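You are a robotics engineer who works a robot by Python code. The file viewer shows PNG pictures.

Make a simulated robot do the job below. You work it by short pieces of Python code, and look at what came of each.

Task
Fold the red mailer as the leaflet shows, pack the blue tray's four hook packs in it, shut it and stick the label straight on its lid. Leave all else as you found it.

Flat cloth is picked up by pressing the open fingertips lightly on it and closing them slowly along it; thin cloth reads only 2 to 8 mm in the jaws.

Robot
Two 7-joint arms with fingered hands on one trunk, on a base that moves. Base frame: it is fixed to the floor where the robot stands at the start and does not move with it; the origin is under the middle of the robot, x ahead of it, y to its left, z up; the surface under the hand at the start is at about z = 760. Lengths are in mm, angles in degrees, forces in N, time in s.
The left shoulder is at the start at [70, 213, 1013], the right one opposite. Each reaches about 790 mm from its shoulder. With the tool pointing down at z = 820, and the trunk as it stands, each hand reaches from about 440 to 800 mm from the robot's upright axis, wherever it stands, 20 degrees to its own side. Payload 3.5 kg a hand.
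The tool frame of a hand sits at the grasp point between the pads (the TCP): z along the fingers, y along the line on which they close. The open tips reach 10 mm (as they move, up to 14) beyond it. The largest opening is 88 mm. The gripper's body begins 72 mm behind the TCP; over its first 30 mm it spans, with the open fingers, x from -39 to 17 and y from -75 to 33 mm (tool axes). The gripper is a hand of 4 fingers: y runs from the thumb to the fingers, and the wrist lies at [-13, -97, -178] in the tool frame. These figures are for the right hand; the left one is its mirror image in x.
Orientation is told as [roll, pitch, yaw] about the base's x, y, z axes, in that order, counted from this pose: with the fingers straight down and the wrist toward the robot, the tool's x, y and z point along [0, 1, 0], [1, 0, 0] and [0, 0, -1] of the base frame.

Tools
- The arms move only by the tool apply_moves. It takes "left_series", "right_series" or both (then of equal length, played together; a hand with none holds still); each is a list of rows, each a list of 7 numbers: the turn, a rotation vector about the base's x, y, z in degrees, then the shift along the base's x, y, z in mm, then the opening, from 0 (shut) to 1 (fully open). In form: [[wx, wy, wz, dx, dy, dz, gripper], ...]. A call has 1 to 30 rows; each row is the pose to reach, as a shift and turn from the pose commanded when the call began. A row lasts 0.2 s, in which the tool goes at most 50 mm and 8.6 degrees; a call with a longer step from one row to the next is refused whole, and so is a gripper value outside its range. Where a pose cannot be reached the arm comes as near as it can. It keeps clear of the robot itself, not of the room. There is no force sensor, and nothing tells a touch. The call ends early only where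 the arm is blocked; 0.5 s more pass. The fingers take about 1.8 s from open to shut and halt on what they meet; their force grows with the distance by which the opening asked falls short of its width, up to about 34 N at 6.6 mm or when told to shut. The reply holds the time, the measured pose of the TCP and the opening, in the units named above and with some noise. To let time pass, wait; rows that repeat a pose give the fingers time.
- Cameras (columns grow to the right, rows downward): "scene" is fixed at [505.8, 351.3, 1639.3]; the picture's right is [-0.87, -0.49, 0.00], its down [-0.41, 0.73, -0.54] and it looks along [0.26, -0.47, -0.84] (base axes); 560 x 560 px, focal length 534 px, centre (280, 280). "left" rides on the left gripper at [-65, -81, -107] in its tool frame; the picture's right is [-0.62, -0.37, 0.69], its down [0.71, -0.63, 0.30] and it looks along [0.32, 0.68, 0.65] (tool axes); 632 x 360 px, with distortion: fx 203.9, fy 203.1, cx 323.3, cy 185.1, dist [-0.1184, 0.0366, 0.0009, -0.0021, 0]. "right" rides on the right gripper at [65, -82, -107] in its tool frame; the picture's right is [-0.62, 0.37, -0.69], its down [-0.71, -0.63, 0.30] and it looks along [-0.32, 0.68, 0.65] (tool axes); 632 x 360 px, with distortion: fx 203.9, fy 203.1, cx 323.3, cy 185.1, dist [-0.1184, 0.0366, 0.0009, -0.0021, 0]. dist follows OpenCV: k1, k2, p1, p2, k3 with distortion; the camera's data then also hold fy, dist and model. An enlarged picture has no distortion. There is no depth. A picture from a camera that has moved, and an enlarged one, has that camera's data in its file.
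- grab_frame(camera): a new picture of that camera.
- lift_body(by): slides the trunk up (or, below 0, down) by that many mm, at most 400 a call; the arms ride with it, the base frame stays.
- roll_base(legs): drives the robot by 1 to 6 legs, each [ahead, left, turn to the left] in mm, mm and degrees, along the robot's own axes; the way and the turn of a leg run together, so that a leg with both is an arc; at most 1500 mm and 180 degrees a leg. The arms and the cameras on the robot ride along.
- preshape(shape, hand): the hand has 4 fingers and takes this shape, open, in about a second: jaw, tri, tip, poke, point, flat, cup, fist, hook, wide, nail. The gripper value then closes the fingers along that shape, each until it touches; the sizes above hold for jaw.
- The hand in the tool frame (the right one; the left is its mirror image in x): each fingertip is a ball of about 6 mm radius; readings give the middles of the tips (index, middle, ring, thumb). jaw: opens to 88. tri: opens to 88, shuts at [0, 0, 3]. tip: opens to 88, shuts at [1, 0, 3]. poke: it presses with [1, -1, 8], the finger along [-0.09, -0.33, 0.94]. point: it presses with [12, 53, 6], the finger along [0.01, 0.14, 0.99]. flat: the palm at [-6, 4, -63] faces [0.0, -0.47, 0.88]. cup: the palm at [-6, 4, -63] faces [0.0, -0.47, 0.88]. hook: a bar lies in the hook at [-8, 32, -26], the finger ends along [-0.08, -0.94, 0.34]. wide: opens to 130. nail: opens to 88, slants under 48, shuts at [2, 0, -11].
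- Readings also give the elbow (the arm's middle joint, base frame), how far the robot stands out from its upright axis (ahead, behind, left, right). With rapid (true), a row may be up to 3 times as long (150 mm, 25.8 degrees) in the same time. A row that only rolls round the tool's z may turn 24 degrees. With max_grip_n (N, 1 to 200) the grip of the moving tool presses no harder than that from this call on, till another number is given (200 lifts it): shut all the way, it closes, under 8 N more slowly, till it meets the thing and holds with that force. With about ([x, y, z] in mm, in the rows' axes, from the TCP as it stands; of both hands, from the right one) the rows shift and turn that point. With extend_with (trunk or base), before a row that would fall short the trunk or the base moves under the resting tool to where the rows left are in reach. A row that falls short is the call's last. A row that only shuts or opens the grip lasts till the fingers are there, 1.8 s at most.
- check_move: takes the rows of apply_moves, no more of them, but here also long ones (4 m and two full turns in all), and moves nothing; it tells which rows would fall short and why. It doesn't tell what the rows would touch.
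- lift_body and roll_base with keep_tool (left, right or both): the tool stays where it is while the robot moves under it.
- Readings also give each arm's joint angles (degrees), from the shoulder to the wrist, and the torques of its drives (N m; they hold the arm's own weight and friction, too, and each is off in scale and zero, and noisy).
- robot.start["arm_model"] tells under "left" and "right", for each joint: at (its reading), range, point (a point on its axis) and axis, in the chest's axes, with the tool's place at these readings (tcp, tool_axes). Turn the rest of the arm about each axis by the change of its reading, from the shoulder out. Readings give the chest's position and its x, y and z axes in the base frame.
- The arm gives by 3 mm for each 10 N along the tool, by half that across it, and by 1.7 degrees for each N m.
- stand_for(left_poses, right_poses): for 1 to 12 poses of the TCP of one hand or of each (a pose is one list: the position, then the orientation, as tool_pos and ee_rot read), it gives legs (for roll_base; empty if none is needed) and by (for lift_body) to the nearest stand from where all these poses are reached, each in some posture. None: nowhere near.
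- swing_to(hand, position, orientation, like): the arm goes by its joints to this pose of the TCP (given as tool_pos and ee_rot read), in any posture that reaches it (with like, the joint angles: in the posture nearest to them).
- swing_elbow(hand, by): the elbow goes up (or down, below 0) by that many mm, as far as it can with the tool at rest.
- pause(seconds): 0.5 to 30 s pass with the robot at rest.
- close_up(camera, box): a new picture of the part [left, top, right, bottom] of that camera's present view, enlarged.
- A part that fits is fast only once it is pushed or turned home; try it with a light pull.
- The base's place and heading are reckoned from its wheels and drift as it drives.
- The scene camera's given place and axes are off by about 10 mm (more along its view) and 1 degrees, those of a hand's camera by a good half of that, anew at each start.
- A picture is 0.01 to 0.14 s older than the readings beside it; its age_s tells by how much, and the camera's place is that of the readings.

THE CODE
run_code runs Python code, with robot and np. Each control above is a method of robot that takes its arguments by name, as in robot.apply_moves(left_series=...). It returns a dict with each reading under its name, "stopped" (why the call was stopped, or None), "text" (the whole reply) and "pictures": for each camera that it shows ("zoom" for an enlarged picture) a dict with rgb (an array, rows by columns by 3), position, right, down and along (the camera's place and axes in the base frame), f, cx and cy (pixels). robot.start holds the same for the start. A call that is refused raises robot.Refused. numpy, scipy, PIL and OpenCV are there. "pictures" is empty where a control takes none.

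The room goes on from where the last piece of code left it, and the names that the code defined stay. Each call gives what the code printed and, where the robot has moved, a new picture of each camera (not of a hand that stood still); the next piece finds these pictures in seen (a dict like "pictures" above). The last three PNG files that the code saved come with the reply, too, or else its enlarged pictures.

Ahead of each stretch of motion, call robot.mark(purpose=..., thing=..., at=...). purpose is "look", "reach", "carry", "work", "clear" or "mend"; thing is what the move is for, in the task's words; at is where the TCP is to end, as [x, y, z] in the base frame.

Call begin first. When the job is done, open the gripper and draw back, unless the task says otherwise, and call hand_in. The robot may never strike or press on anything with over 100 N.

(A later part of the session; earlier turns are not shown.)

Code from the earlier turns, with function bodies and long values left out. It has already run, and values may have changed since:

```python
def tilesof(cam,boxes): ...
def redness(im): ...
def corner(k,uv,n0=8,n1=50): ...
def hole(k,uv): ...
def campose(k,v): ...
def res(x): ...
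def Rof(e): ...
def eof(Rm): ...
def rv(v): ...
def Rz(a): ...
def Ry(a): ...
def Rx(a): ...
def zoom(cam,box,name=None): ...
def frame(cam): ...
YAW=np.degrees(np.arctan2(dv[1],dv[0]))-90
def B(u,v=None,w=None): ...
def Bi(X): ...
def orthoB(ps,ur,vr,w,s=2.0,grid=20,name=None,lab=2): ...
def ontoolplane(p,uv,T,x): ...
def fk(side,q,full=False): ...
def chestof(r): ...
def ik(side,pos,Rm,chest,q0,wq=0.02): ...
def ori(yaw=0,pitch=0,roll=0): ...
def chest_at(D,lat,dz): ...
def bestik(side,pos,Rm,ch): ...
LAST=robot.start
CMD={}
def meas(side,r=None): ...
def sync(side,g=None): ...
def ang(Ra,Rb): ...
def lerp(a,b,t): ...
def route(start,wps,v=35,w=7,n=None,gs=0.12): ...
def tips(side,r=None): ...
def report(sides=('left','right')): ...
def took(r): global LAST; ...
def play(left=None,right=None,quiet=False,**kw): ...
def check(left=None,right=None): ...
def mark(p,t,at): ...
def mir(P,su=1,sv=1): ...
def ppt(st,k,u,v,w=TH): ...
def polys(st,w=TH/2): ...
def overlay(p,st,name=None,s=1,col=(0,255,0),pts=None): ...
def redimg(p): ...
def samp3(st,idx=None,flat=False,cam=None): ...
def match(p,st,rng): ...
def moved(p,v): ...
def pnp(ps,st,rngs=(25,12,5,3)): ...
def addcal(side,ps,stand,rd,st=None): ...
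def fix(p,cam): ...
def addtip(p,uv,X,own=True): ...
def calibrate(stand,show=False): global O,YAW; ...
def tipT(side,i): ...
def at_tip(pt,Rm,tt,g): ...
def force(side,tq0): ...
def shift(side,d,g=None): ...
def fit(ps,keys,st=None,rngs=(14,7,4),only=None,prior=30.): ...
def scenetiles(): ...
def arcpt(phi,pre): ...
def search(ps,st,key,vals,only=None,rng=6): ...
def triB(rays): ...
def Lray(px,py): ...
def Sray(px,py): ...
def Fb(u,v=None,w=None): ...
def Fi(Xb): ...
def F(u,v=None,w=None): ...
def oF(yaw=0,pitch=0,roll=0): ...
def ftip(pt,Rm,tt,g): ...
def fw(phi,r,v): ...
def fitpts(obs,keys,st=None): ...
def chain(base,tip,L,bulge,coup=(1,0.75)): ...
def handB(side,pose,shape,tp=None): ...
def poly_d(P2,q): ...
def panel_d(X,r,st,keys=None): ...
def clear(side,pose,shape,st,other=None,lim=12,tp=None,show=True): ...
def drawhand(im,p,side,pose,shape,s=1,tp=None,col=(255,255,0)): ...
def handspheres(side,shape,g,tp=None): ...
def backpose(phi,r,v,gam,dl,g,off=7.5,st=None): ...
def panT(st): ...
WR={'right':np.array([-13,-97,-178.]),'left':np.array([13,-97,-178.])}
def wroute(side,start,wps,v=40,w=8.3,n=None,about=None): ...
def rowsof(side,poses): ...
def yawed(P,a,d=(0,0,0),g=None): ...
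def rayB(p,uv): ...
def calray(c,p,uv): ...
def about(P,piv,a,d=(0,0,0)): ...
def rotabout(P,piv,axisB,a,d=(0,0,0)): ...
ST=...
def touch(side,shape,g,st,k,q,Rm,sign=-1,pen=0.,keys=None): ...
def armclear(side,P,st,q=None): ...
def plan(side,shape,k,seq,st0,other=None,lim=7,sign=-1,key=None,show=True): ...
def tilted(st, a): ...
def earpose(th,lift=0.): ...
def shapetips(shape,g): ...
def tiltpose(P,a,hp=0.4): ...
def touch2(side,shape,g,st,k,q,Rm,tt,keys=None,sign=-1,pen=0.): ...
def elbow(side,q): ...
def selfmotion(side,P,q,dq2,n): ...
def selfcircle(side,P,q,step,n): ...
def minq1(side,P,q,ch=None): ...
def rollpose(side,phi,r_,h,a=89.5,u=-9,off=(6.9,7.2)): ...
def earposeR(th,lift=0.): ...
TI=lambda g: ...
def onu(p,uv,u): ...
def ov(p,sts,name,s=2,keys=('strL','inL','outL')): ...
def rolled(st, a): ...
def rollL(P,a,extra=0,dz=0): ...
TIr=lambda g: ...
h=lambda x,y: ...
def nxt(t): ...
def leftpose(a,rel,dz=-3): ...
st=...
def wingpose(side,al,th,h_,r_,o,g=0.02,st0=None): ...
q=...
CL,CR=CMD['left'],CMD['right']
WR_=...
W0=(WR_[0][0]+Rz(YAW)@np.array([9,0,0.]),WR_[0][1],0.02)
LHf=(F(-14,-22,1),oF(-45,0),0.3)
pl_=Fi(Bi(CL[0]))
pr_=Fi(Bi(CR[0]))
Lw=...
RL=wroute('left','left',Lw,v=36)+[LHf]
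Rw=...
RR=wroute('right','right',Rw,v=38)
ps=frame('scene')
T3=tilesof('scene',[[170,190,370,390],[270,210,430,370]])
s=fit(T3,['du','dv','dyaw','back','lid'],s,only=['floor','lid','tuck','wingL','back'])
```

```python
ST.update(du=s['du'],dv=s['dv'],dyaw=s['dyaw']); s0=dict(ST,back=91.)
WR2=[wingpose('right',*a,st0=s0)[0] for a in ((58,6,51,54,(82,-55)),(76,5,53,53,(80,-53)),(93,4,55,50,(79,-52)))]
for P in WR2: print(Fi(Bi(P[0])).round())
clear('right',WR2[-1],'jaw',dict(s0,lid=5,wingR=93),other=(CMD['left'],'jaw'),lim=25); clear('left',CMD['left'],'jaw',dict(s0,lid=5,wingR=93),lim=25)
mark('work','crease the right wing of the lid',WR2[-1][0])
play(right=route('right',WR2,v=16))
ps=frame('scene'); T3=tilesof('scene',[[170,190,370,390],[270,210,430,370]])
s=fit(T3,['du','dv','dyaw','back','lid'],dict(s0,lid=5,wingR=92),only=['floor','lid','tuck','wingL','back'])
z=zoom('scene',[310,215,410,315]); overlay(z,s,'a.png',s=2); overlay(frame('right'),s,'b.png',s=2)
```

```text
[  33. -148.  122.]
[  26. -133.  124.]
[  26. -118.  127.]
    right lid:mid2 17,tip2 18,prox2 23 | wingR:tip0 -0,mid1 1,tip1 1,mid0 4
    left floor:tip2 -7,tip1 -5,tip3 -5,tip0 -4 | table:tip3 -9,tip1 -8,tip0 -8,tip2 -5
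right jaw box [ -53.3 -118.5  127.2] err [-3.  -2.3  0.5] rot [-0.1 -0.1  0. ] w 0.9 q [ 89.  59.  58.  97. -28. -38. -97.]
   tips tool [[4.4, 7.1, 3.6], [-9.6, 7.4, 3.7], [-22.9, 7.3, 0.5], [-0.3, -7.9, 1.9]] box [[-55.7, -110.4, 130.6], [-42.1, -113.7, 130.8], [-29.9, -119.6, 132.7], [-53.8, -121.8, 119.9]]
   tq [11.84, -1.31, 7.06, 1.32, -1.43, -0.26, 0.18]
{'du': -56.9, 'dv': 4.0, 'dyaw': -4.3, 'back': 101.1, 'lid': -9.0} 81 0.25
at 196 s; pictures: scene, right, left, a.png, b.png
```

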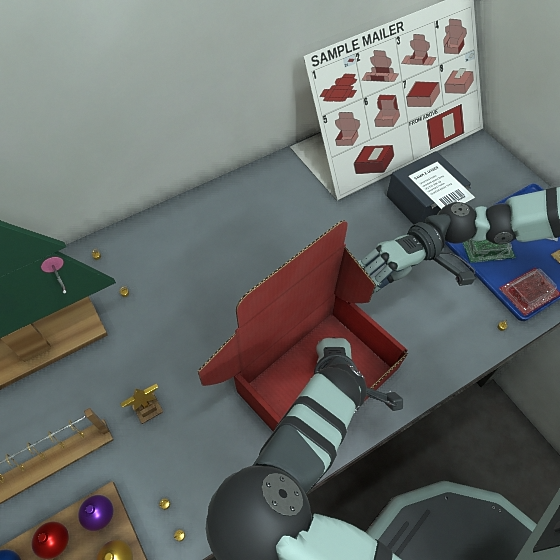

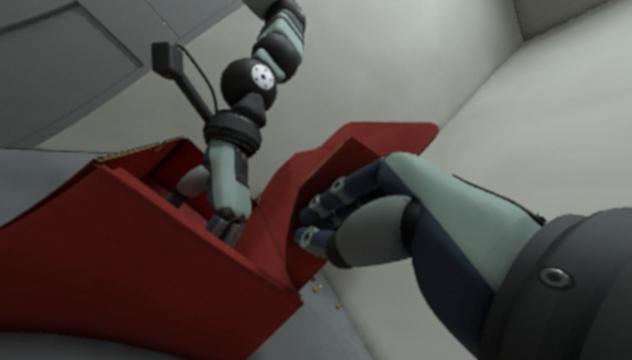

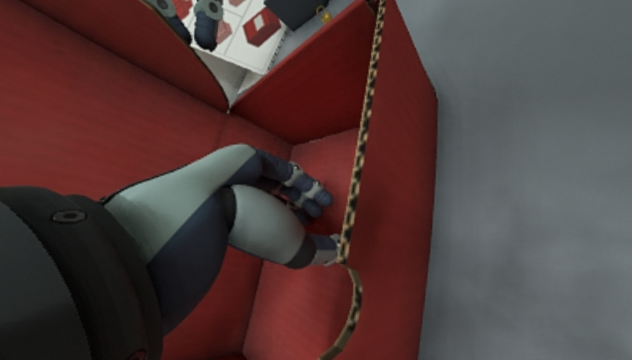

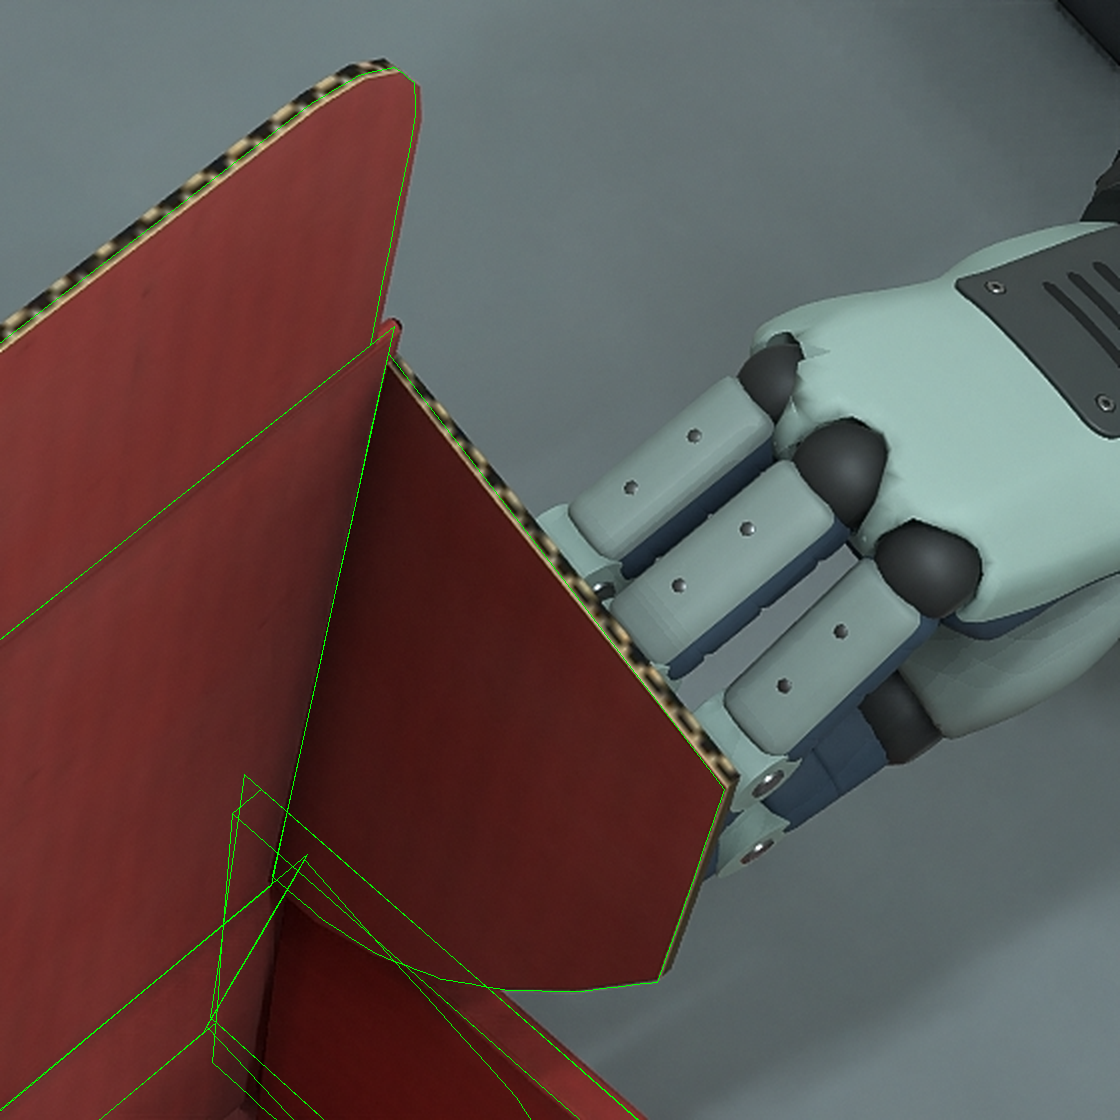

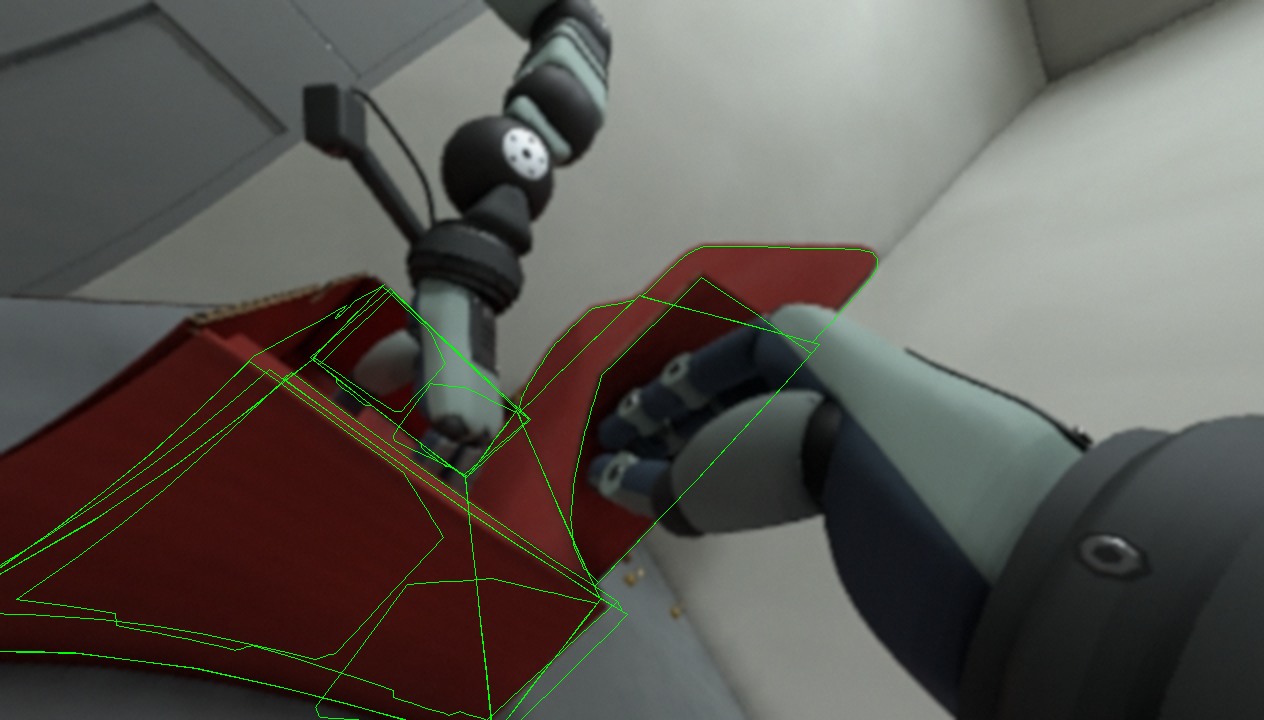

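```python
ST.update(back=90.,lid=2.,wingR=57.)
RHf=(F(-14,22,1),oF(45,0),0.3)
Rw=[(F(22,-145,126),oF(78,-50),0.02),(F(8,-172,124),oF(76,-46),0.02),(F(-30,-165,120),oF(70,-32),0.1),(F(-38,-90,114),oF(58,-12),0.25),(F(-24,5,102),oF(47,0),0.3),(F(-15,21,62),oF(45,0),0.3),(F(-14,22,22),oF(45,0),0.3)]
RR=Rw[:2]+wroute('right',Rw[1],Rw[2:],v=40)+[RHf]
WL0=wingpose('left',1,0,48,52,(-88,-58),st0=dict(ST,back=89))[0]
W0=(WL0[0]+Rz(YAW)@np.array([11,0,0.]),WL0[1],0.02)
Lw=[(F(-16,-18,60),oF(-45,0),0.3),(F(-18,10,108),oF(-52,-5),0.3),(F(-5,130,122),oF(-72,-25),0.12),(F(55,210,124),oF(-85,-48),0.02),(F(100,207,123),oF(-88,-58),0.02),W0]
RL=[CMD['left']]*2+wroute('left','left',Lw,v=42)
print(len(RL),len(RR))
for i in range(max(len(RL),len(RR))):
    a,b=RL[min(i,len(RL)-1)],RR[min(i,len(RR)-1)]
    Da=clear('left',a,'jaw',ST,other=(b,'jaw'),show=False); Db=clear('right',b,'jaw',ST,show=False)
    print(i,{k:round(float(v.min())) for k,v in Da.items() if v.min()<25},{k:round(float(v.min())) for k,v in Db.items() if v.min()<20})
r=check(left=RL,right=RR)
```

```text
16 14
0 {'floor': -7, 'table': -9} {'wingR': -6}
1 {'floor': -7, 'table': -9} {'wingR': 14}
2 {} {'wingR': 15}
3 {} {'wingR': 20}
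4 {} {'wingR': 12}
5 {} {'wingR': 17}
6 {} {'strR': 20, 'inR': 20}
7 {'outL': 25, 'strL': 22, 'inL': 22} {}
8 {} {}
9 {} {}
10 {'wingL': 20} {}
11 {'wingL': 7} {}
12 {'wingL': 16} {'floor': 11, 'table': 12}
13 {'wingL': 19} {'floor': -7, 'table': -9}
14 {} {'floor': -7, 'table': -9}
15 {'wingL': 15} {'floor': -7, 'table': -9}
left hand would fall short: row 15 (row 15: the arm would meet the robot's body; short by 15.0 mm and 4.0 degrees; another posture of the arm reaches the last pose; with extend_with the robot looks for a place from which the rows are in reach)
left fingertips at the last pose, as now bent (base frame): [[774.0, 138.0, 903.0], [788.0, 134.0, 903.0], [802.0, 133.0, 905.0], [785.0, 157.0, 868.0]]
right fingertips at the last pose, as now bent (base frame): [[629.0, 52.0, 761.0], [636.0, 40.0, 761.0], [643.0, 28.0, 765.0], [619.0, 41.0, 762.0]]
at 196 s; pictures: scene
```

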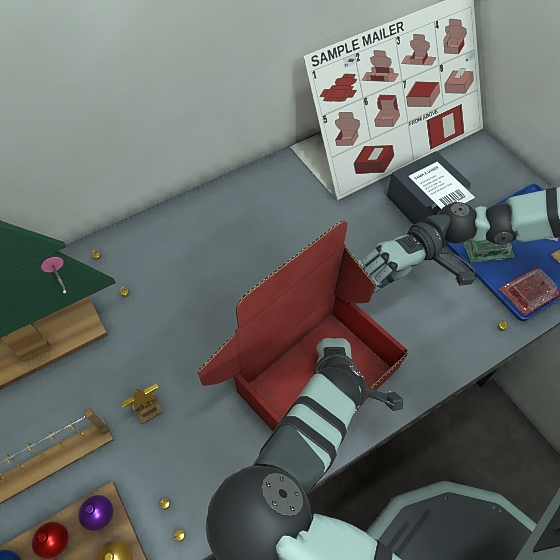

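```python
WL0=wingpose('left',1,0,48,52,(-78,-55),st0=dict(ST,back=89))[0]; print(Fi(Bi(WL0[0])))
W0=(WL0[0]+Rz(YAW)@np.array([12,0,0.]),WL0[1],0.02)
Lw=[(F(-16,-18,60),oF(-45,0),0.3),(F(-18,10,108),oF(-52,-5),0.3),(F(-10,135,122),oF(-68,-25),0.12),(F(45,215,124),oF(-76,-46),0.02),(F(104,212,123),oF(-78,-55),0.02),W0]
RL=[CMD['left']]*2+wroute('left','left',Lw,v=42)
for i in range(max(len(RL),len(RR))):
    a,b=RL[min(i,len(RL)-1)],RR[min(i,len(RR)-1)]
    Da=clear('left',a,'jaw',ST,other=(b,'jaw'),show=False)
    print(i,{k:round(float(v.min())) for k,v in Da.items() if v.min()<25},end='; ')
s0=dict(ST,back=91.)
WL=[WL0]+[wingpose('left',*a,st0=s0)[0] for a in ((20,8,48,53,(-78,-55)),(40,8,50,54,(-78,-55)),(58,6,51,54,(-78,-54)),(76,4,53,53,(-78,-53)),(93,2,55,50,(-78,-52)))]
r=check(left=RL+WL,right=RR)
```

```text
[ 97.63 165.35 123.81]
0 {'floor': -7, 'table': -9}; 1 {'floor': -7, 'table': -9}; 2 {}; 3 {}; 4 {}; 5 {}; 6 {}; 7 {'outL': 24, 'strL': 22, 'inL': 22}; 8 {}; 9 {}; 10 {}; 11 {'wingL': 18}; 12 {}; 13 {}; 14 {}; 15 {'wingL': 16}; every row is in reach
left fingertips at the last pose, as now bent (base frame): [[688.0, 112.0, 907.0], [702.0, 111.0, 906.0], [716.0, 112.0, 909.0], [695.0, 137.0, 874.0]]
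right fingertips at the last pose, as now bent (base frame): [[629.0, 52.0, 761.0], [636.0, 40.0, 761.0], [643.0, 28.0, 765.0], [619.0, 41.0, 762.0]]
at 196 s; pictures: scene
```

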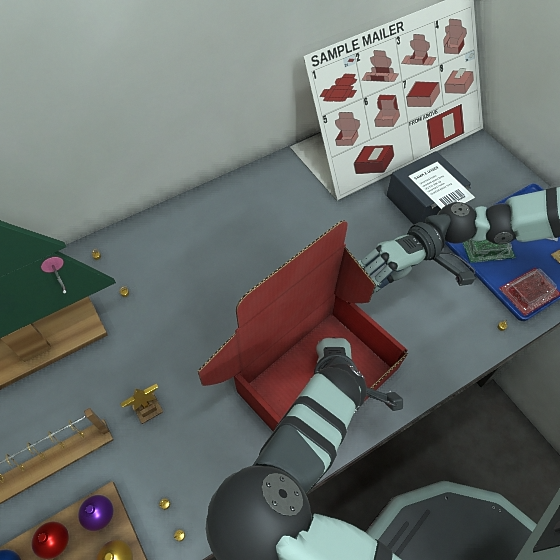

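```python
mark('reach','left wing of the lid (right hand holds the floor)',W0[0])
play(left=RL,right=RR,quiet=True)
ps=frame('scene'); zR=zoom('scene',[310,215,410,315])
mark('work','crease the left wing of the lid',WL[-1][0])
play(left=route('left',WL,v=17))
ps=frame('scene'); T3=tilesof('scene',[[170,190,370,390],[270,210,430,370]])
s=search(T3,dict(ST,wingL=92),'wingR',list(range(48,70,3)),only=['wingR'],rng=4)
s=fit(T3,['back','lid','wingR'],s,only=['floor','lid','tuck','wingR','back'])
overlay(ps,s,'a.png',s=2); overlay(frame('left'),s,'b.png',s=2)
```

```text
left jaw box [-34.1 119.7 131.3] err [-1.2  0.3  2.7] rot [-0.2 -0.1 -0.1] w 0.4 q [ 86.  54.  62.  86. -29. -49. -92.]
   tips tool [[-5.3, 5.2, 4.3], [8.6, 6.1, 2.6], [23.1, 6.9, -0.5], [0.3, -7.3, 2.8]] box [[-38.4, 112.4, 132.8], [-24.8, 115.2, 134.6], [-10.7, 119.2, 137.1], [-34.1, 122.0, 123.9]]
   tq [9.16, -0.69, 7.08, 1.02, -1.38, -0.19, 0.09]
wingR {48: 2, 51: 2, 54: 2, 57: 2, 60: 9, 63: 29, 66: 30, 69: 20}
{'back': 92.6, 'lid': 1.1, 'wingR': 58.3} 118 1.4
at 202 s; pictures: scene, right, left, a.png, b.png
```

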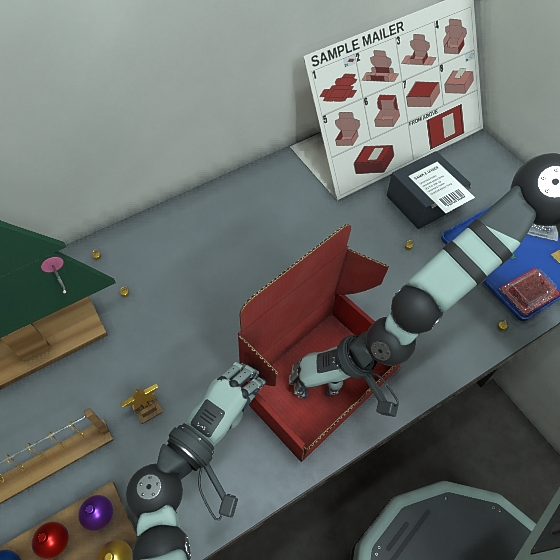

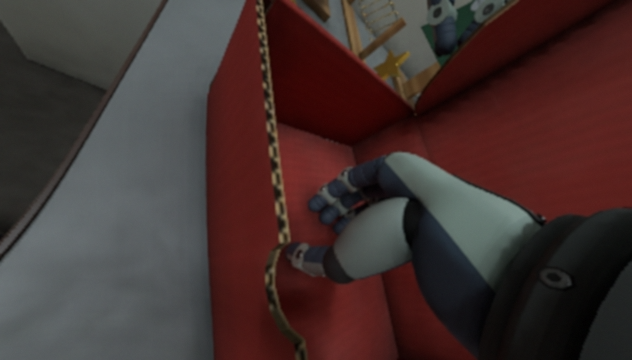

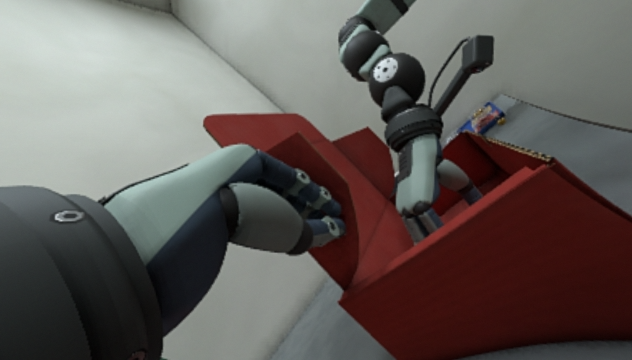

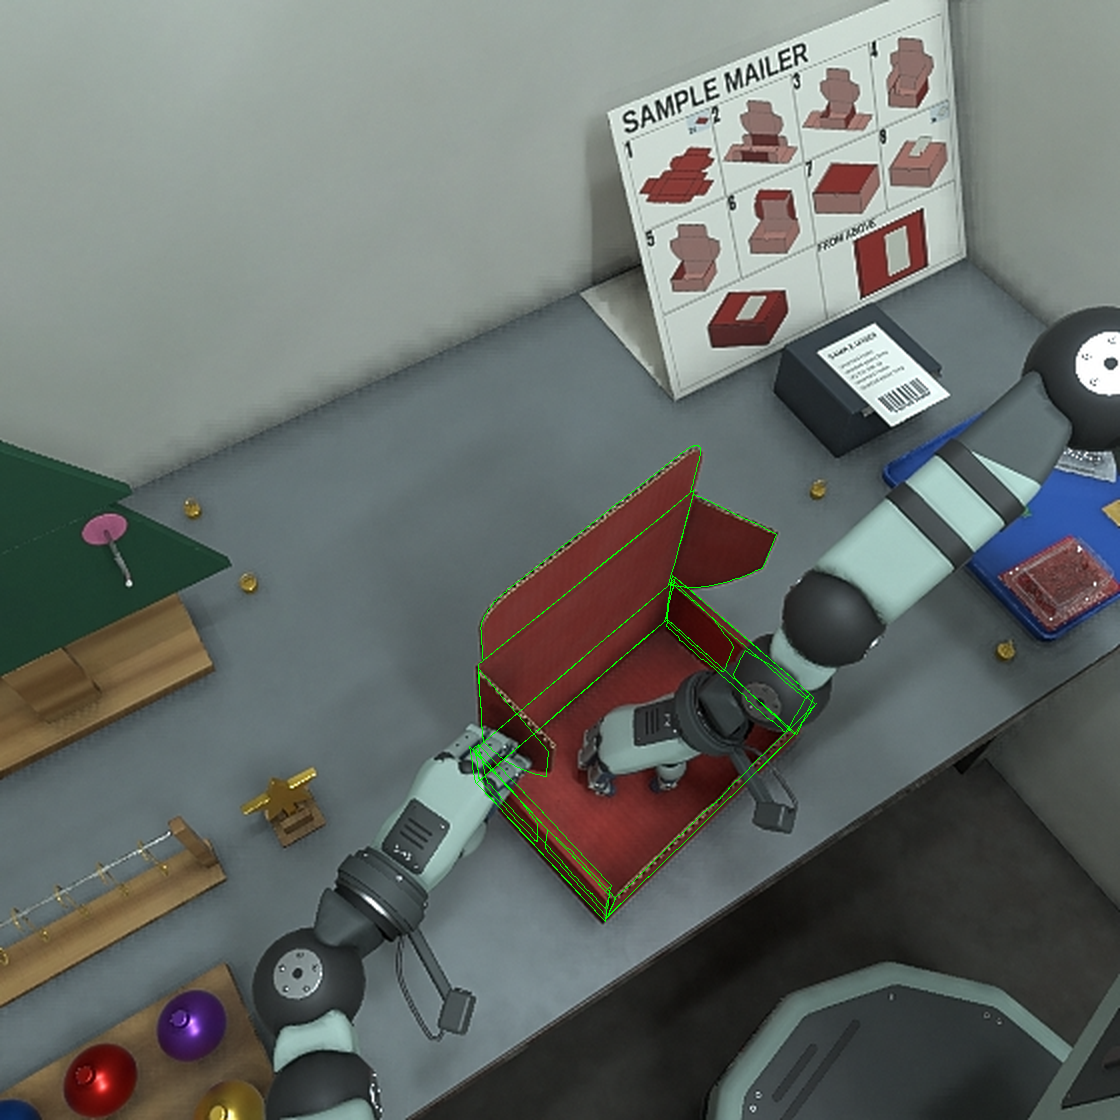

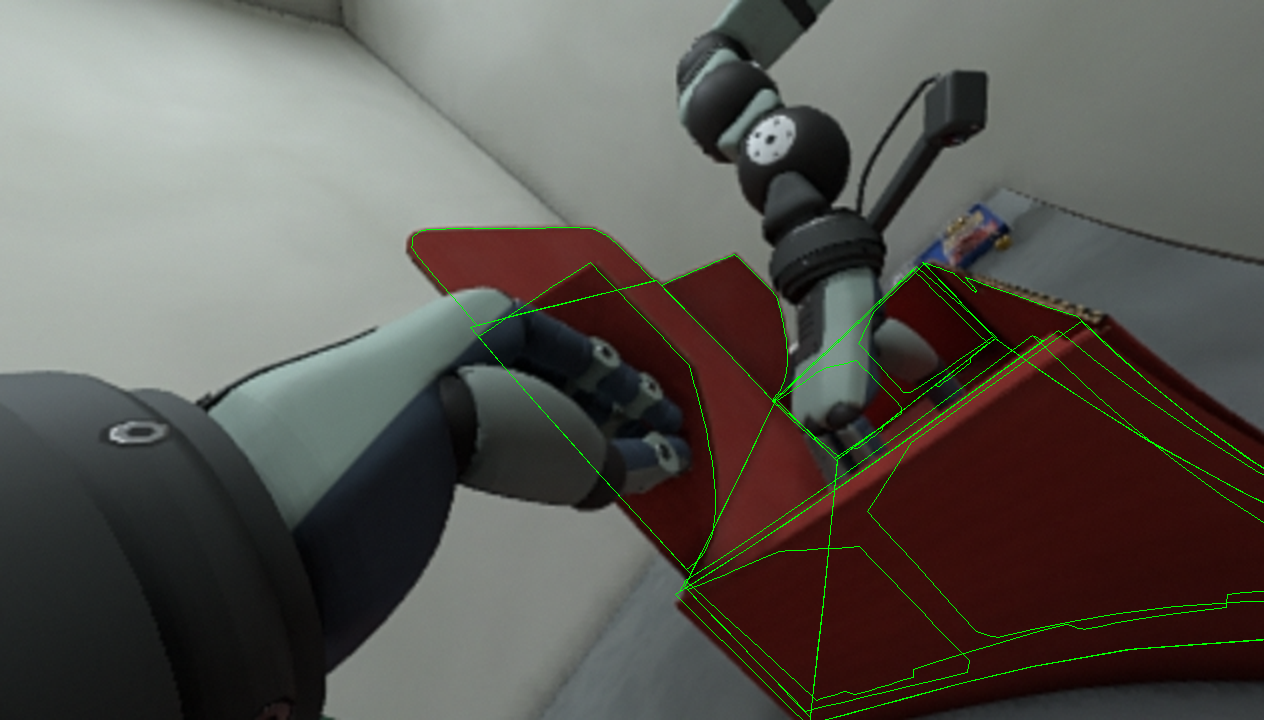

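```python
ST.update(back=91.5,lid=2.,wingR=58.,wingL=57.)
def tuckpose(lidabs,al,pitch,g,r_=55,v=52,roll=-20,tw=6,back=None):
    b=back if back is not None else float(np.clip(lidabs,85.5,91.5)); s=dict(ST,back=b,lid=lidabs-b,tuck=al)
    Rm=oF(0,pitch,roll)@Rz(tw); X=ppt(s,'tuck',310.3+r_,v,0.75)
    return (B(X)-Rm@np.array([0,0,2.5]),Rm,g),s
def armgap(side,P,q,other):
    cp,cR=chestof(LAST); X,r,N=handB(side,P,'jaw')
    pa=Bi(cp+fk(side,q,True)[2]@cR.T); po=Bi(cp+fk(other,np.array(LAST[other+'_joint angles']),True)[2]@cR.T)
    A=np.linspace(pa[3],pa[6],8); O=np.linspace(po[3],po[6],8)
    X=np.r_[X,A]; r=np.r_[r,np.full(8,42)]
    return round(float((np.linalg.norm(X[:,None]-O[None],axis=-1)-42-r[:,None]).min()))
q=np.array([120,20,30,100,0,0,-20.])
TK=[]
for la,al,pit in ((93,0,-5),(94,12,-12),(93,28,-22),(90,45,-33),(86,62,-43),(83,80,-54),(80,100,-66)):
    P,s=tuckpose(la,al,pit,0.0); TK.append(P); q,e=armclear('left',P,s,q)
    print(al,Fi(Bi(P[0])).round(),q.round(),round(e,1),armgap('left',P,q,'right'),end=''); clear('left',P,'jaw',s,other=(CMD['right'],'jaw'),lim=25)
```

```text
0 [ 65.  53. 290.] [151.  19.  36. 103.  18. -11.  -3.] 0.0 150    left tuck:tip0 -2,tip3 -1,tip1 0,tip2 2
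12 [ 50.  53. 287.] [154.  22.  36. 112.  18.   1.  -4.] 0.0 140    left tuck:tip0 -1,tip3 -1,tip1 -0,tip2 1
28 [ 39.  53. 282.] [155.  24.  35. 122.  16.  18.  -6.] 0.0 130    left tuck:tip0 -1,tip3 -1,tip1 -1,tip2 0
45 [ 38.  53. 273.] [152.  25.  33. 128.  10.  37. -14.] 0.0 121    left tuck:tip0 -1,tip1 -1,tip3 -1,tip2 0
62 [ 46.  53. 263.] [145.  26.  29. 130.  -7.  52. -33.] 0.0 100    left tuck:tip0 -1,tip1 -1,tip3 -1,tip2 -0
80 [ 49.  53. 249.] [125.  29.  25. 129. -60.  59. -89.] 0.1 72    left tuck:tip1 -2,tip0 -1,tip3 -1,tip2 -1
100 [ 54.  53. 231.] [  95.   35.   45.  123.  -81.   43. -130.] 0.0 35    left tuck:tip1 -2,tip2 -1,tip0 -1,tip3 -1
at 202 s; pictures: none, as the robot has not moved
```

```python
def tuckseq(roll,show=True):
    q=np.array([130,25,35,100,10,-15,-20.]); out=[]
    for la,al,pit in ((93,0,-8),(94,12,-13),(92,28,-20),(87,45,-27),(81,62,-34),(75,80,-42),(69,100,-51)):
        P,s=tuckpose(la,al,pit,0.0,roll=roll); out.append(P); q,e=armclear('left',P,s,q)
        if show: print(al,Fi(Bi(P[0])).round(),q.round(),round(e,1),armgap('left',P,q,'right'),end=''); clear('left',P,'jaw',s,other=(CMD['right'],'jaw'),lim=8)
    return out
TK=tuckseq(-25)
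G0=(TK[0][0]-TK[0][1][:,2]*42,TK[0][1],0.35)
Lw=[(F(24,146,131),oF(-76,-50),0.02),(F(8,175,135),oF(-72,-46),0.02),(F(-10,170,215),oF(-52,-32,-8),0.15),(F(20,130,305),oF(-25,-16,-18),0.3),G0]
RL=Lw[:2]+wroute('left',Lw[1],Lw[2:],v=45)
for P in RL: 
    D=clear('left',P,'jaw',ST,other=(CMD['right'],'jaw'),show=False); print(Fi(Bi(P[0])).round(),{k:round(float(v.min())) for k,v in D.items() if v.min()<25})
r=check(left=RL+route(G0,[(TK[0][0],TK[0][1],0.35)]+TK[1:],v=20,gs=1))
```

```text
0 [ 65.  53. 289.] [148.  26.  40. 106.  19.  -5.  -6.] 0.0 150    left tuck:tip0 -2,tip3 -1,tip1 0,tip2 2
12 [ 50.  53. 287.] [150.  29.  40. 114.  19.   4.  -7.] 0.0 140    left tuck:tip0 -1,tip3 -1,tip1 -0,tip2 1
28 [ 43.  53. 282.] [151.  31.  39. 120.  16.  15. -10.] 0.0 132    left tuck:tip0 -1,tip1 -1,tip3 -1,tip2 0
45 [ 53.  53. 275.] [147.  32.  38. 122.  11.  26. -17.] 0.0 131    left tuck:tip1 -1,tip0 -1,tip3 -1,tip2 -1
62 [ 63.  53. 265.] [142.  32.  36. 123.   3.  35. -27.] 0.0 123    left tuck:tip1 -2,tip2 -1,tip0 -1,tip3 -1
80 [ 73.  53. 252.] [135.  33.  33. 123. -15.  44. -45.] 0.0 97    left tuck:tip1 -2,tip2 -2,tip0 -1,tip3 -1
100 [ 84.  53. 234.] [122.  32.  30. 120. -44.  48. -72.] 0.0 65    left tuck:tip2 -3,tip1 -3,tip3 -1,tip0 -1
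[ 24. 146. 131.] {'wingL': -7}
[  8. 175. 135.] {'wingL': 18}
[  4. 172. 161.] {'wingL': 14}
[ -2. 170. 188.] {'wingL': 12}
[-10. 170. 214.] {'wingL': 22}
[  1. 158. 240.] {}
[ 10. 147. 265.] {}
[ 17. 136. 290.] {}
[ 27. 120. 309.] {'tuck': 21}
[ 44.  95. 318.] {'tuck': 9}
[ 60.  71. 327.] {'tuck': 21}
every row is in reach
left fingertips at the last pose, as now bent (base frame): [[731.0, 40.0, 1002.0], [739.0, 51.0, 1000.0], [747.0, 63.0, 1000.0], [726.0, 48.0, 991.0]]
at 202 s; pictures: scene
```

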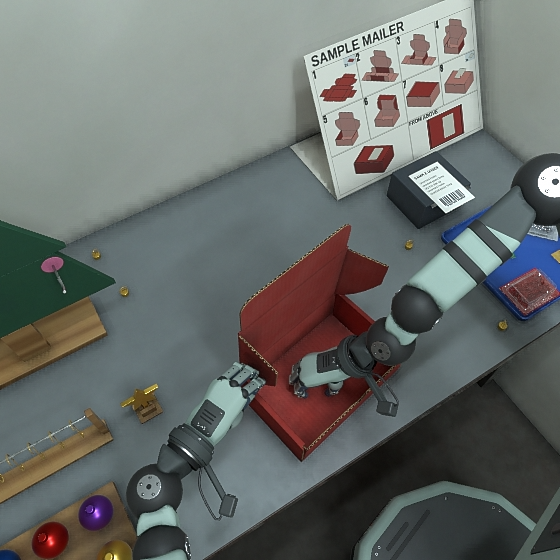

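```python
Lw=[(F(24,146,131),oF(-76,-50),0.02),(F(8,178,135),oF(-72,-46),0.02),(F(-10,180,215),oF(-52,-32,-8),0.15),(F(18,135,322),oF(-25,-16,-18),0.3),G0]
RL=Lw[:2]+wroute('left',Lw[1],Lw[2:],v=45)
mark('reach','tuck flap of the lid',G0[0])
play(left=RL)
ps=frame('scene'); pl=frame('left'); T3=tilesof('scene',[[170,190,370,390],[270,210,430,370]])
s=fit(T3,['back','lid','wingR'],ST,only=['floor','lid','tuck','wingR','back'])
overlay(ps,s,'a.png',s=2); overlay(pl,s,'b.png',s=2)
```

```text
left jaw box [ -4.   70.5 329.8] err [-0.2  0.5  2.7] rot [-0.  -0.2 -0. ] w 29.8 q [136.  39.  68. 104.  45.  -5. -18.]
   tips tool [[-5.3, 21.2, 3.4], [8.6, 20.5, 3.7], [22.7, 22.2, 0.5], [-0.1, -22.0, 3.0]] box [[15.7, 61.0, 332.9], [18.2, 73.3, 326.9], [22.6, 86.9, 324.4], [-25.1, 72.7, 323.1]]
   tq [7.71, -1.75, 6.72, -1.76, -1.17, 0.33, 0.13]
{'back': 92.1, 'lid': 0.9, 'wingR': 57.9} 84 0.45
at 205 s; pictures: scene, left, a.png, b.png
```

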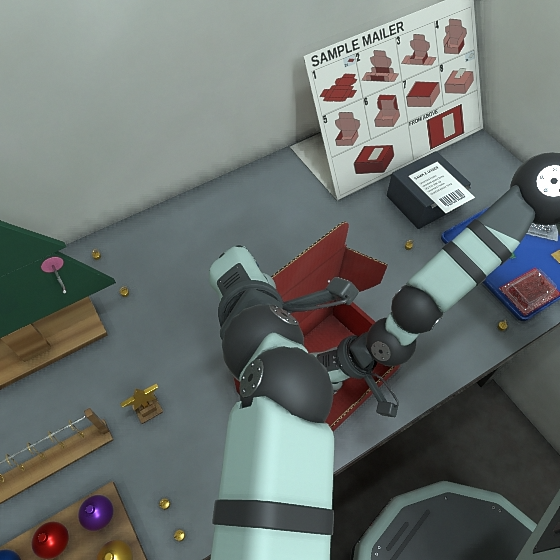

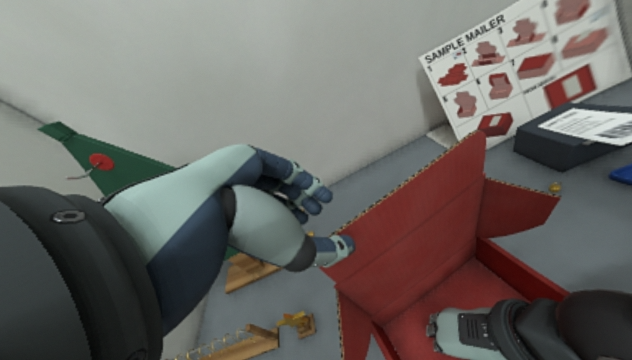

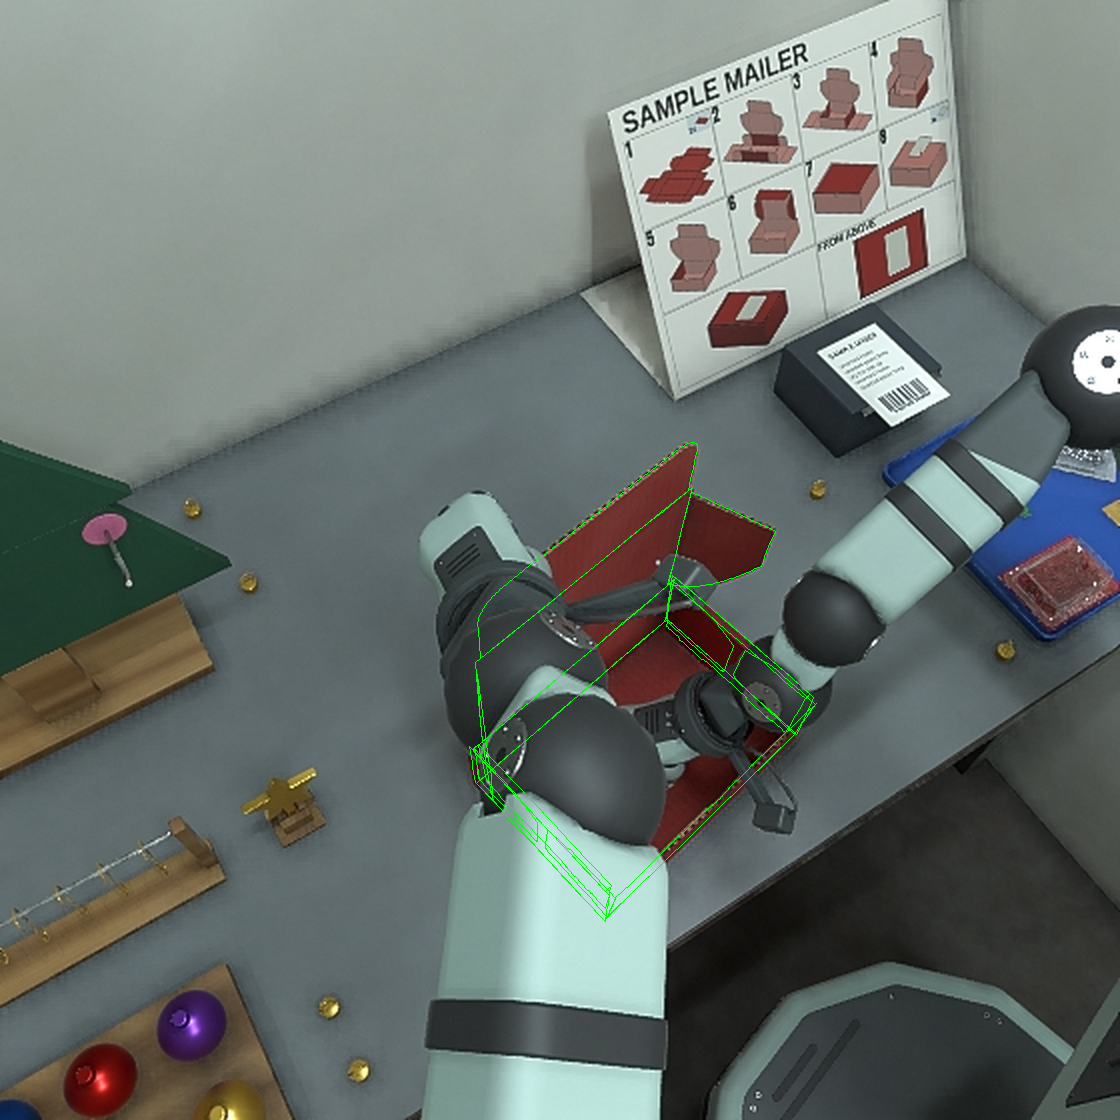

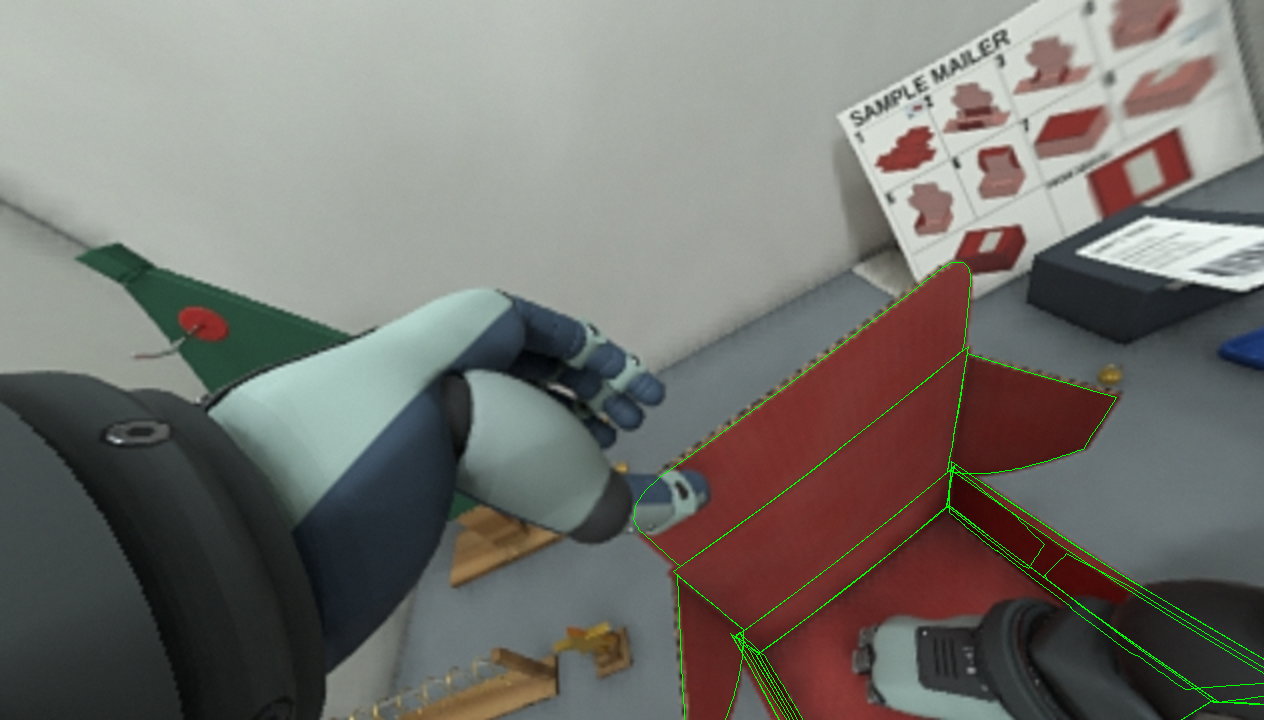

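```python
dz=np.array([0,0,-3.]); TK=[(P[0]+dz,P[1],0.0) for P in TK]
mark('reach','tuck flap of the lid',TK[0][0])
play(left=route('left',[(TK[0][0],TK[0][1],0.25)],v=22),quiet=True)
play(left=[TK[0]]*3,max_grip_n=18,quiet=True); print(LAST['left_width'],LAST['left_fingertips'])
mark('work','crease the tuck flap of the lid',TK[-1][0])
play(left=route('left',TK[1:4],v=10,w=4))
ps=frame('scene'); pl=frame('left'); s=dict(ST,back=87,lid=0,tuck=45)
overlay(ps,s,'a.png',s=2); overlay(pl,s,'b.png',s=2)
```

```text
0.0 [[-4.1, 2.0, 3.4], [8.2, 1.6, 2.3], [22.8, -0.2, -0.4], [0.1, -8.1, 3.2]]
left jaw box [-17.1  53.5 283.4] err [-5.   0.8 11.3] rot [-0.6 -0.6  0. ] w 0.0 q [129.  45.  66. 123.  31.  28. -25.]
   tips tool [[-2.8, 2.7, 2.5], [9.4, 1.7, 1.4], [22.8, -0.2, -0.4], [-0.2, -7.3, 1.3]] box [[-14.8, 49.5, 283.7], [-11.8, 60.9, 280.1], [-9.5, 73.7, 276.1], [-22.9, 53.8, 278.8]]
   tq [2.34, -2.95, -0.35, 0.27, 1.78, -1.11, -0.13]
at 211 s; pictures: scene, left, a.png, b.png
```

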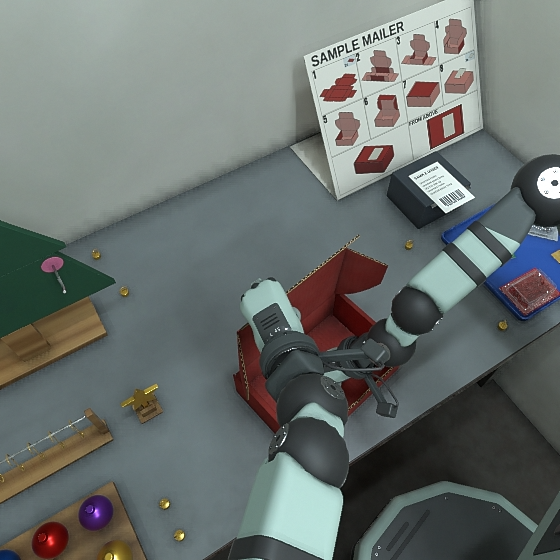

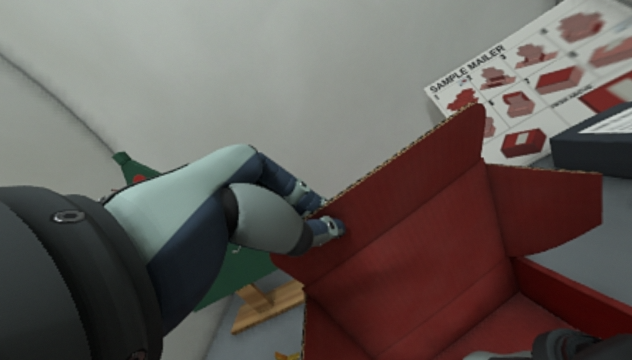

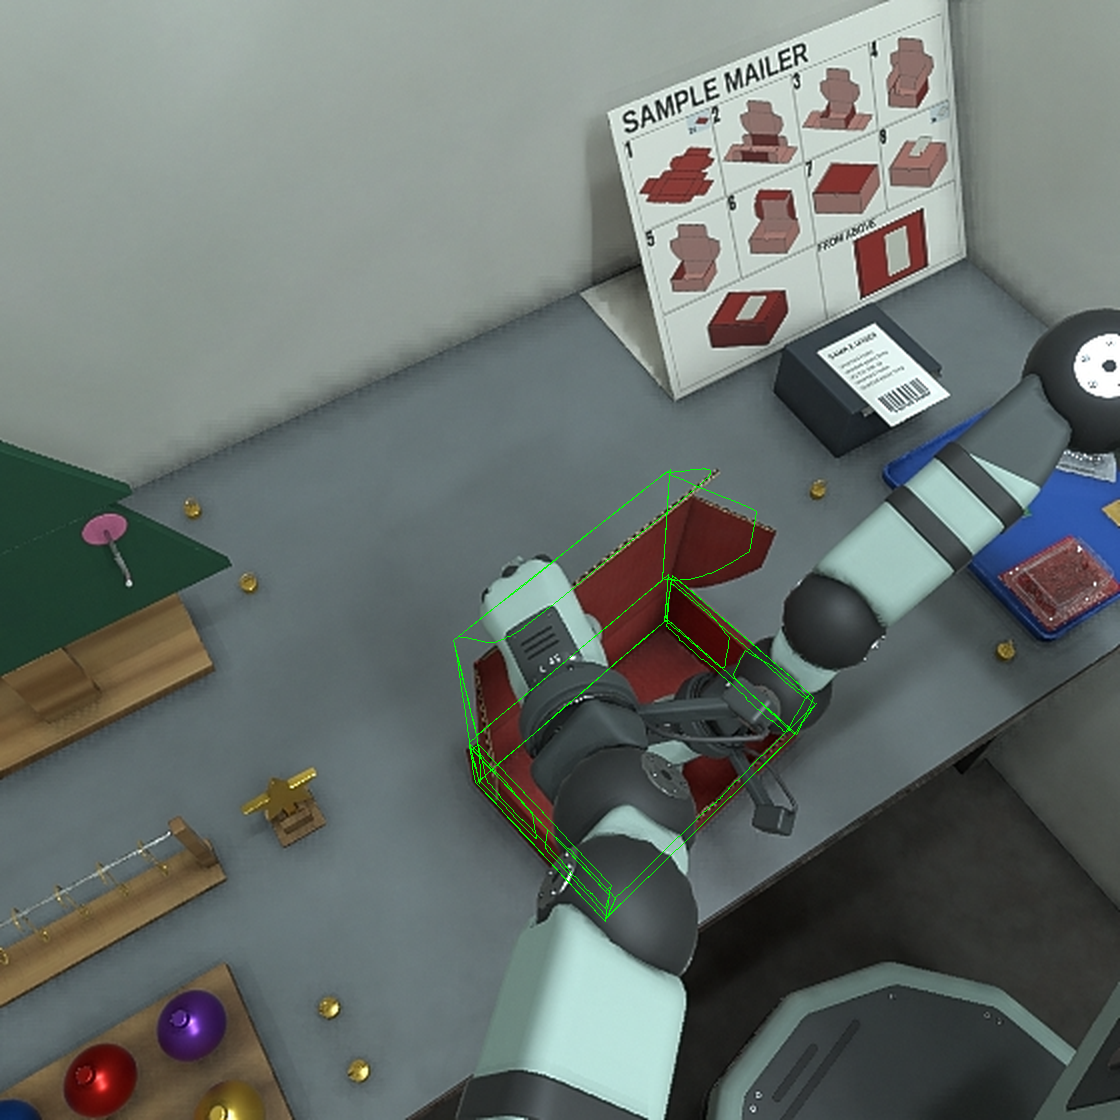

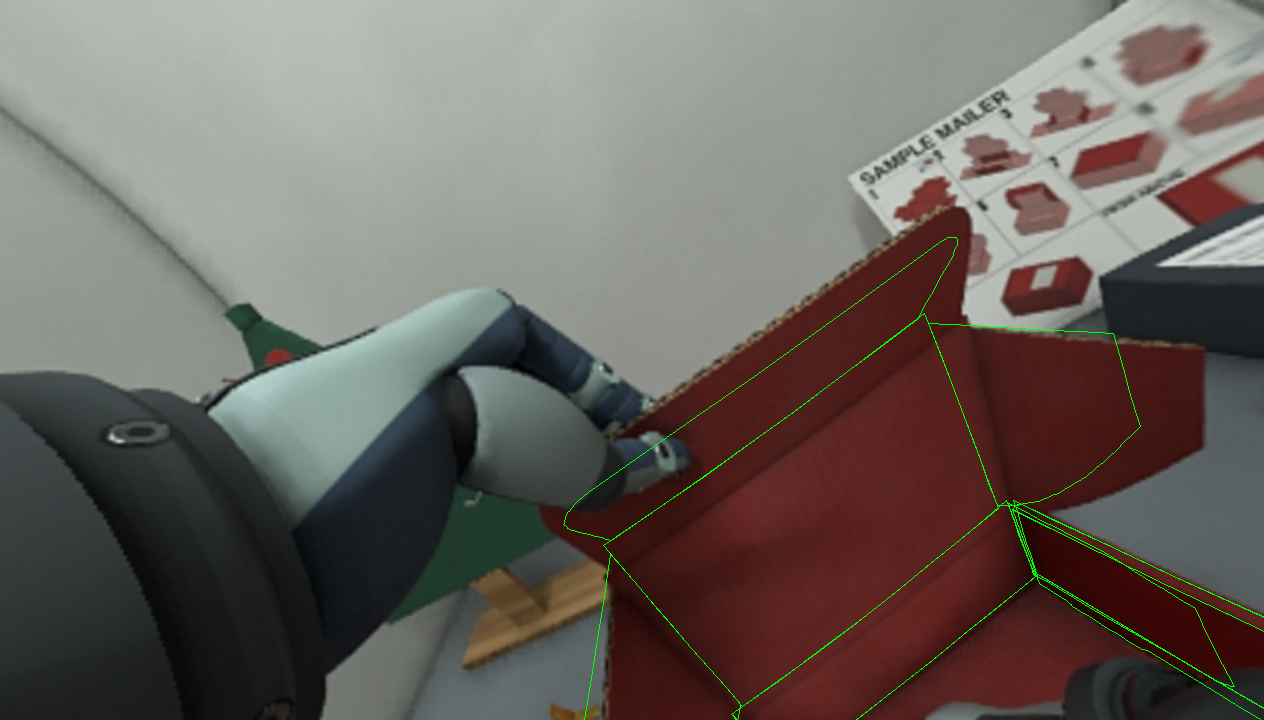

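```python
obs=[(pl,'wingR',(279,-175.4,0.75),h(1203,347)),(pl,'wingR',(224.3,-175.4,0.75),h(1203,447)),(pl,'lid',(310.3,-104,0.75),h(968,325)),(pl,'tuck',(376.5,-95.3,0.75),h(958,209)),(ps,'wingR',(279,-175.4,0.75),h(775,530)),(ps,'tuck',(376.5,-95.3,0.75),h(717,470)),(pl,'back',(157,-112,0.75),h(1020,503))]
s=fitpts(obs,['back','lid','tuck'],dict(ST,tuck=20))
overlay(pl,s,'b.png',s=2)
print(force('left',np.array([7.7,-1.75,6.7,-1.0,-1.2,0.3,0.13])))
R_,t=panT(s)['tuck']; print(((Bi(tips('left'))-t)@R_).round(1))
```

```text
{'back': 93.5, 'lid': -0.5, 'tuck': 18.7} [-0.8  2.7  0.3  2.1 -2.9 -2.1  0.6 -0.5  1.   1.5  0.9 -1.8 -0.9  3.5]
[  2.98   1.08 -14.92]
[[363.8  49.6  -4.2]
 [359.6  61.2  -4.8]
 [355.4  74.1  -4.7]
 [362.3  53.4   5.4]]
at 211 s; pictures: b.png
```

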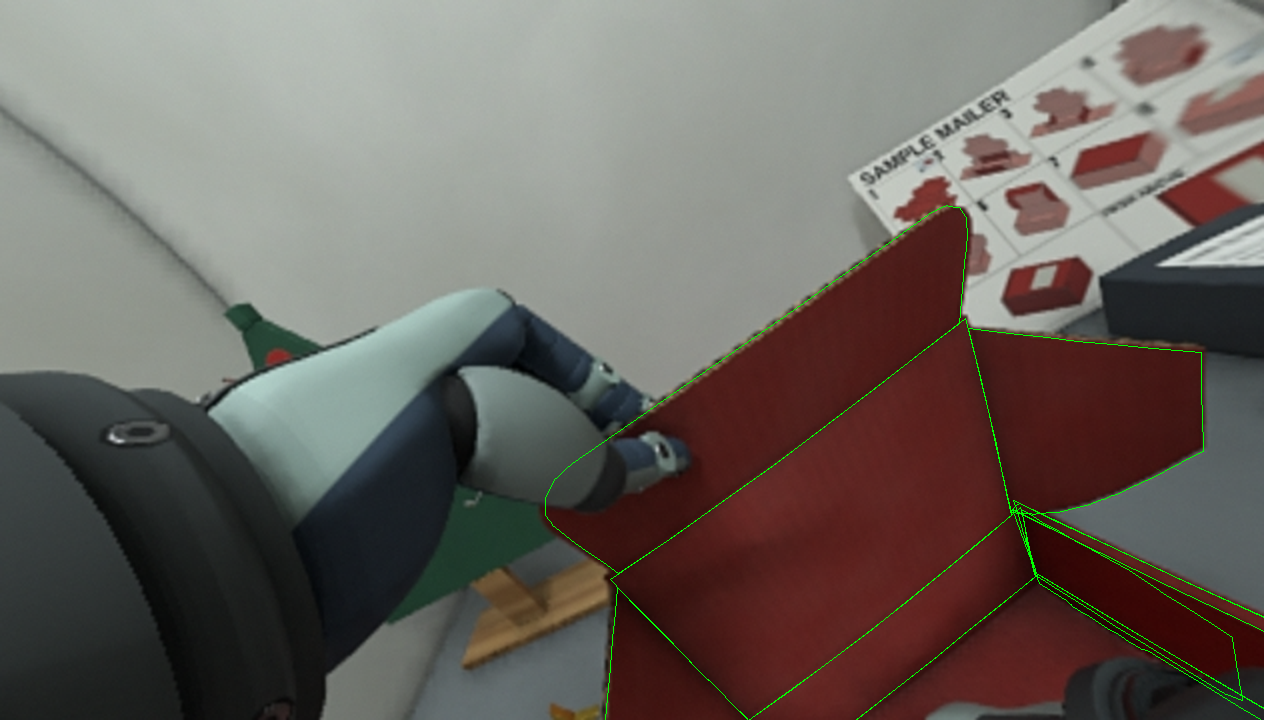

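```python
TK2=[tuckpose(la,al,pit,0.0,r_=53,roll=-25)[0] for la,al,pit in ((95,24,-35),(94,35,-43),(91,48,-49),(86,62,-53),(78,80,-55),(69,100,-57))]
TK2=[(P[0]+np.array([0,0,-2.]),P[1],0.0) for P in TK2]
R_=route('left',TK2,v=10,w=4); r=check(left=R_)
play(left=R_)
ps=frame('scene'); pl=frame('left'); s=dict(ST,back=85.5,lid=-16.5,tuck=100)
overlay(ps,s,'a.png',s=2); overlay(pl,s,'b.png',s=2)
```

```text
every row is in reach
left fingertips at the last pose, as now bent (base frame): [[731.0, 42.0, 997.0], [739.0, 53.0, 995.0], [746.0, 64.0, 993.0], [728.0, 48.0, 988.0]]
left jaw box [ 17.9  51.4 239.9] err [-2.8  0.8  8.5] rot [-0.4 -1.2 -0. ] w 0.0 q [  95.   45.   58.  120.  -47.   41. -103.]
   tips tool [[-3.7, 2.2, 3.4], [8.4, 3.6, 4.2], [23.1, 3.4, 1.9], [0.9, -8.3, 2.1]] box [[19.8, 46.3, 240.8], [26.7, 56.3, 239.9], [31.9, 70.2, 238.8], [16.0, 52.2, 231.6]]
   tq [4.45, -1.06, 1.56, 0.87, 1.16, 0.36, 0.14]
at 214 s; pictures: scene, left, a.png, b.png
```

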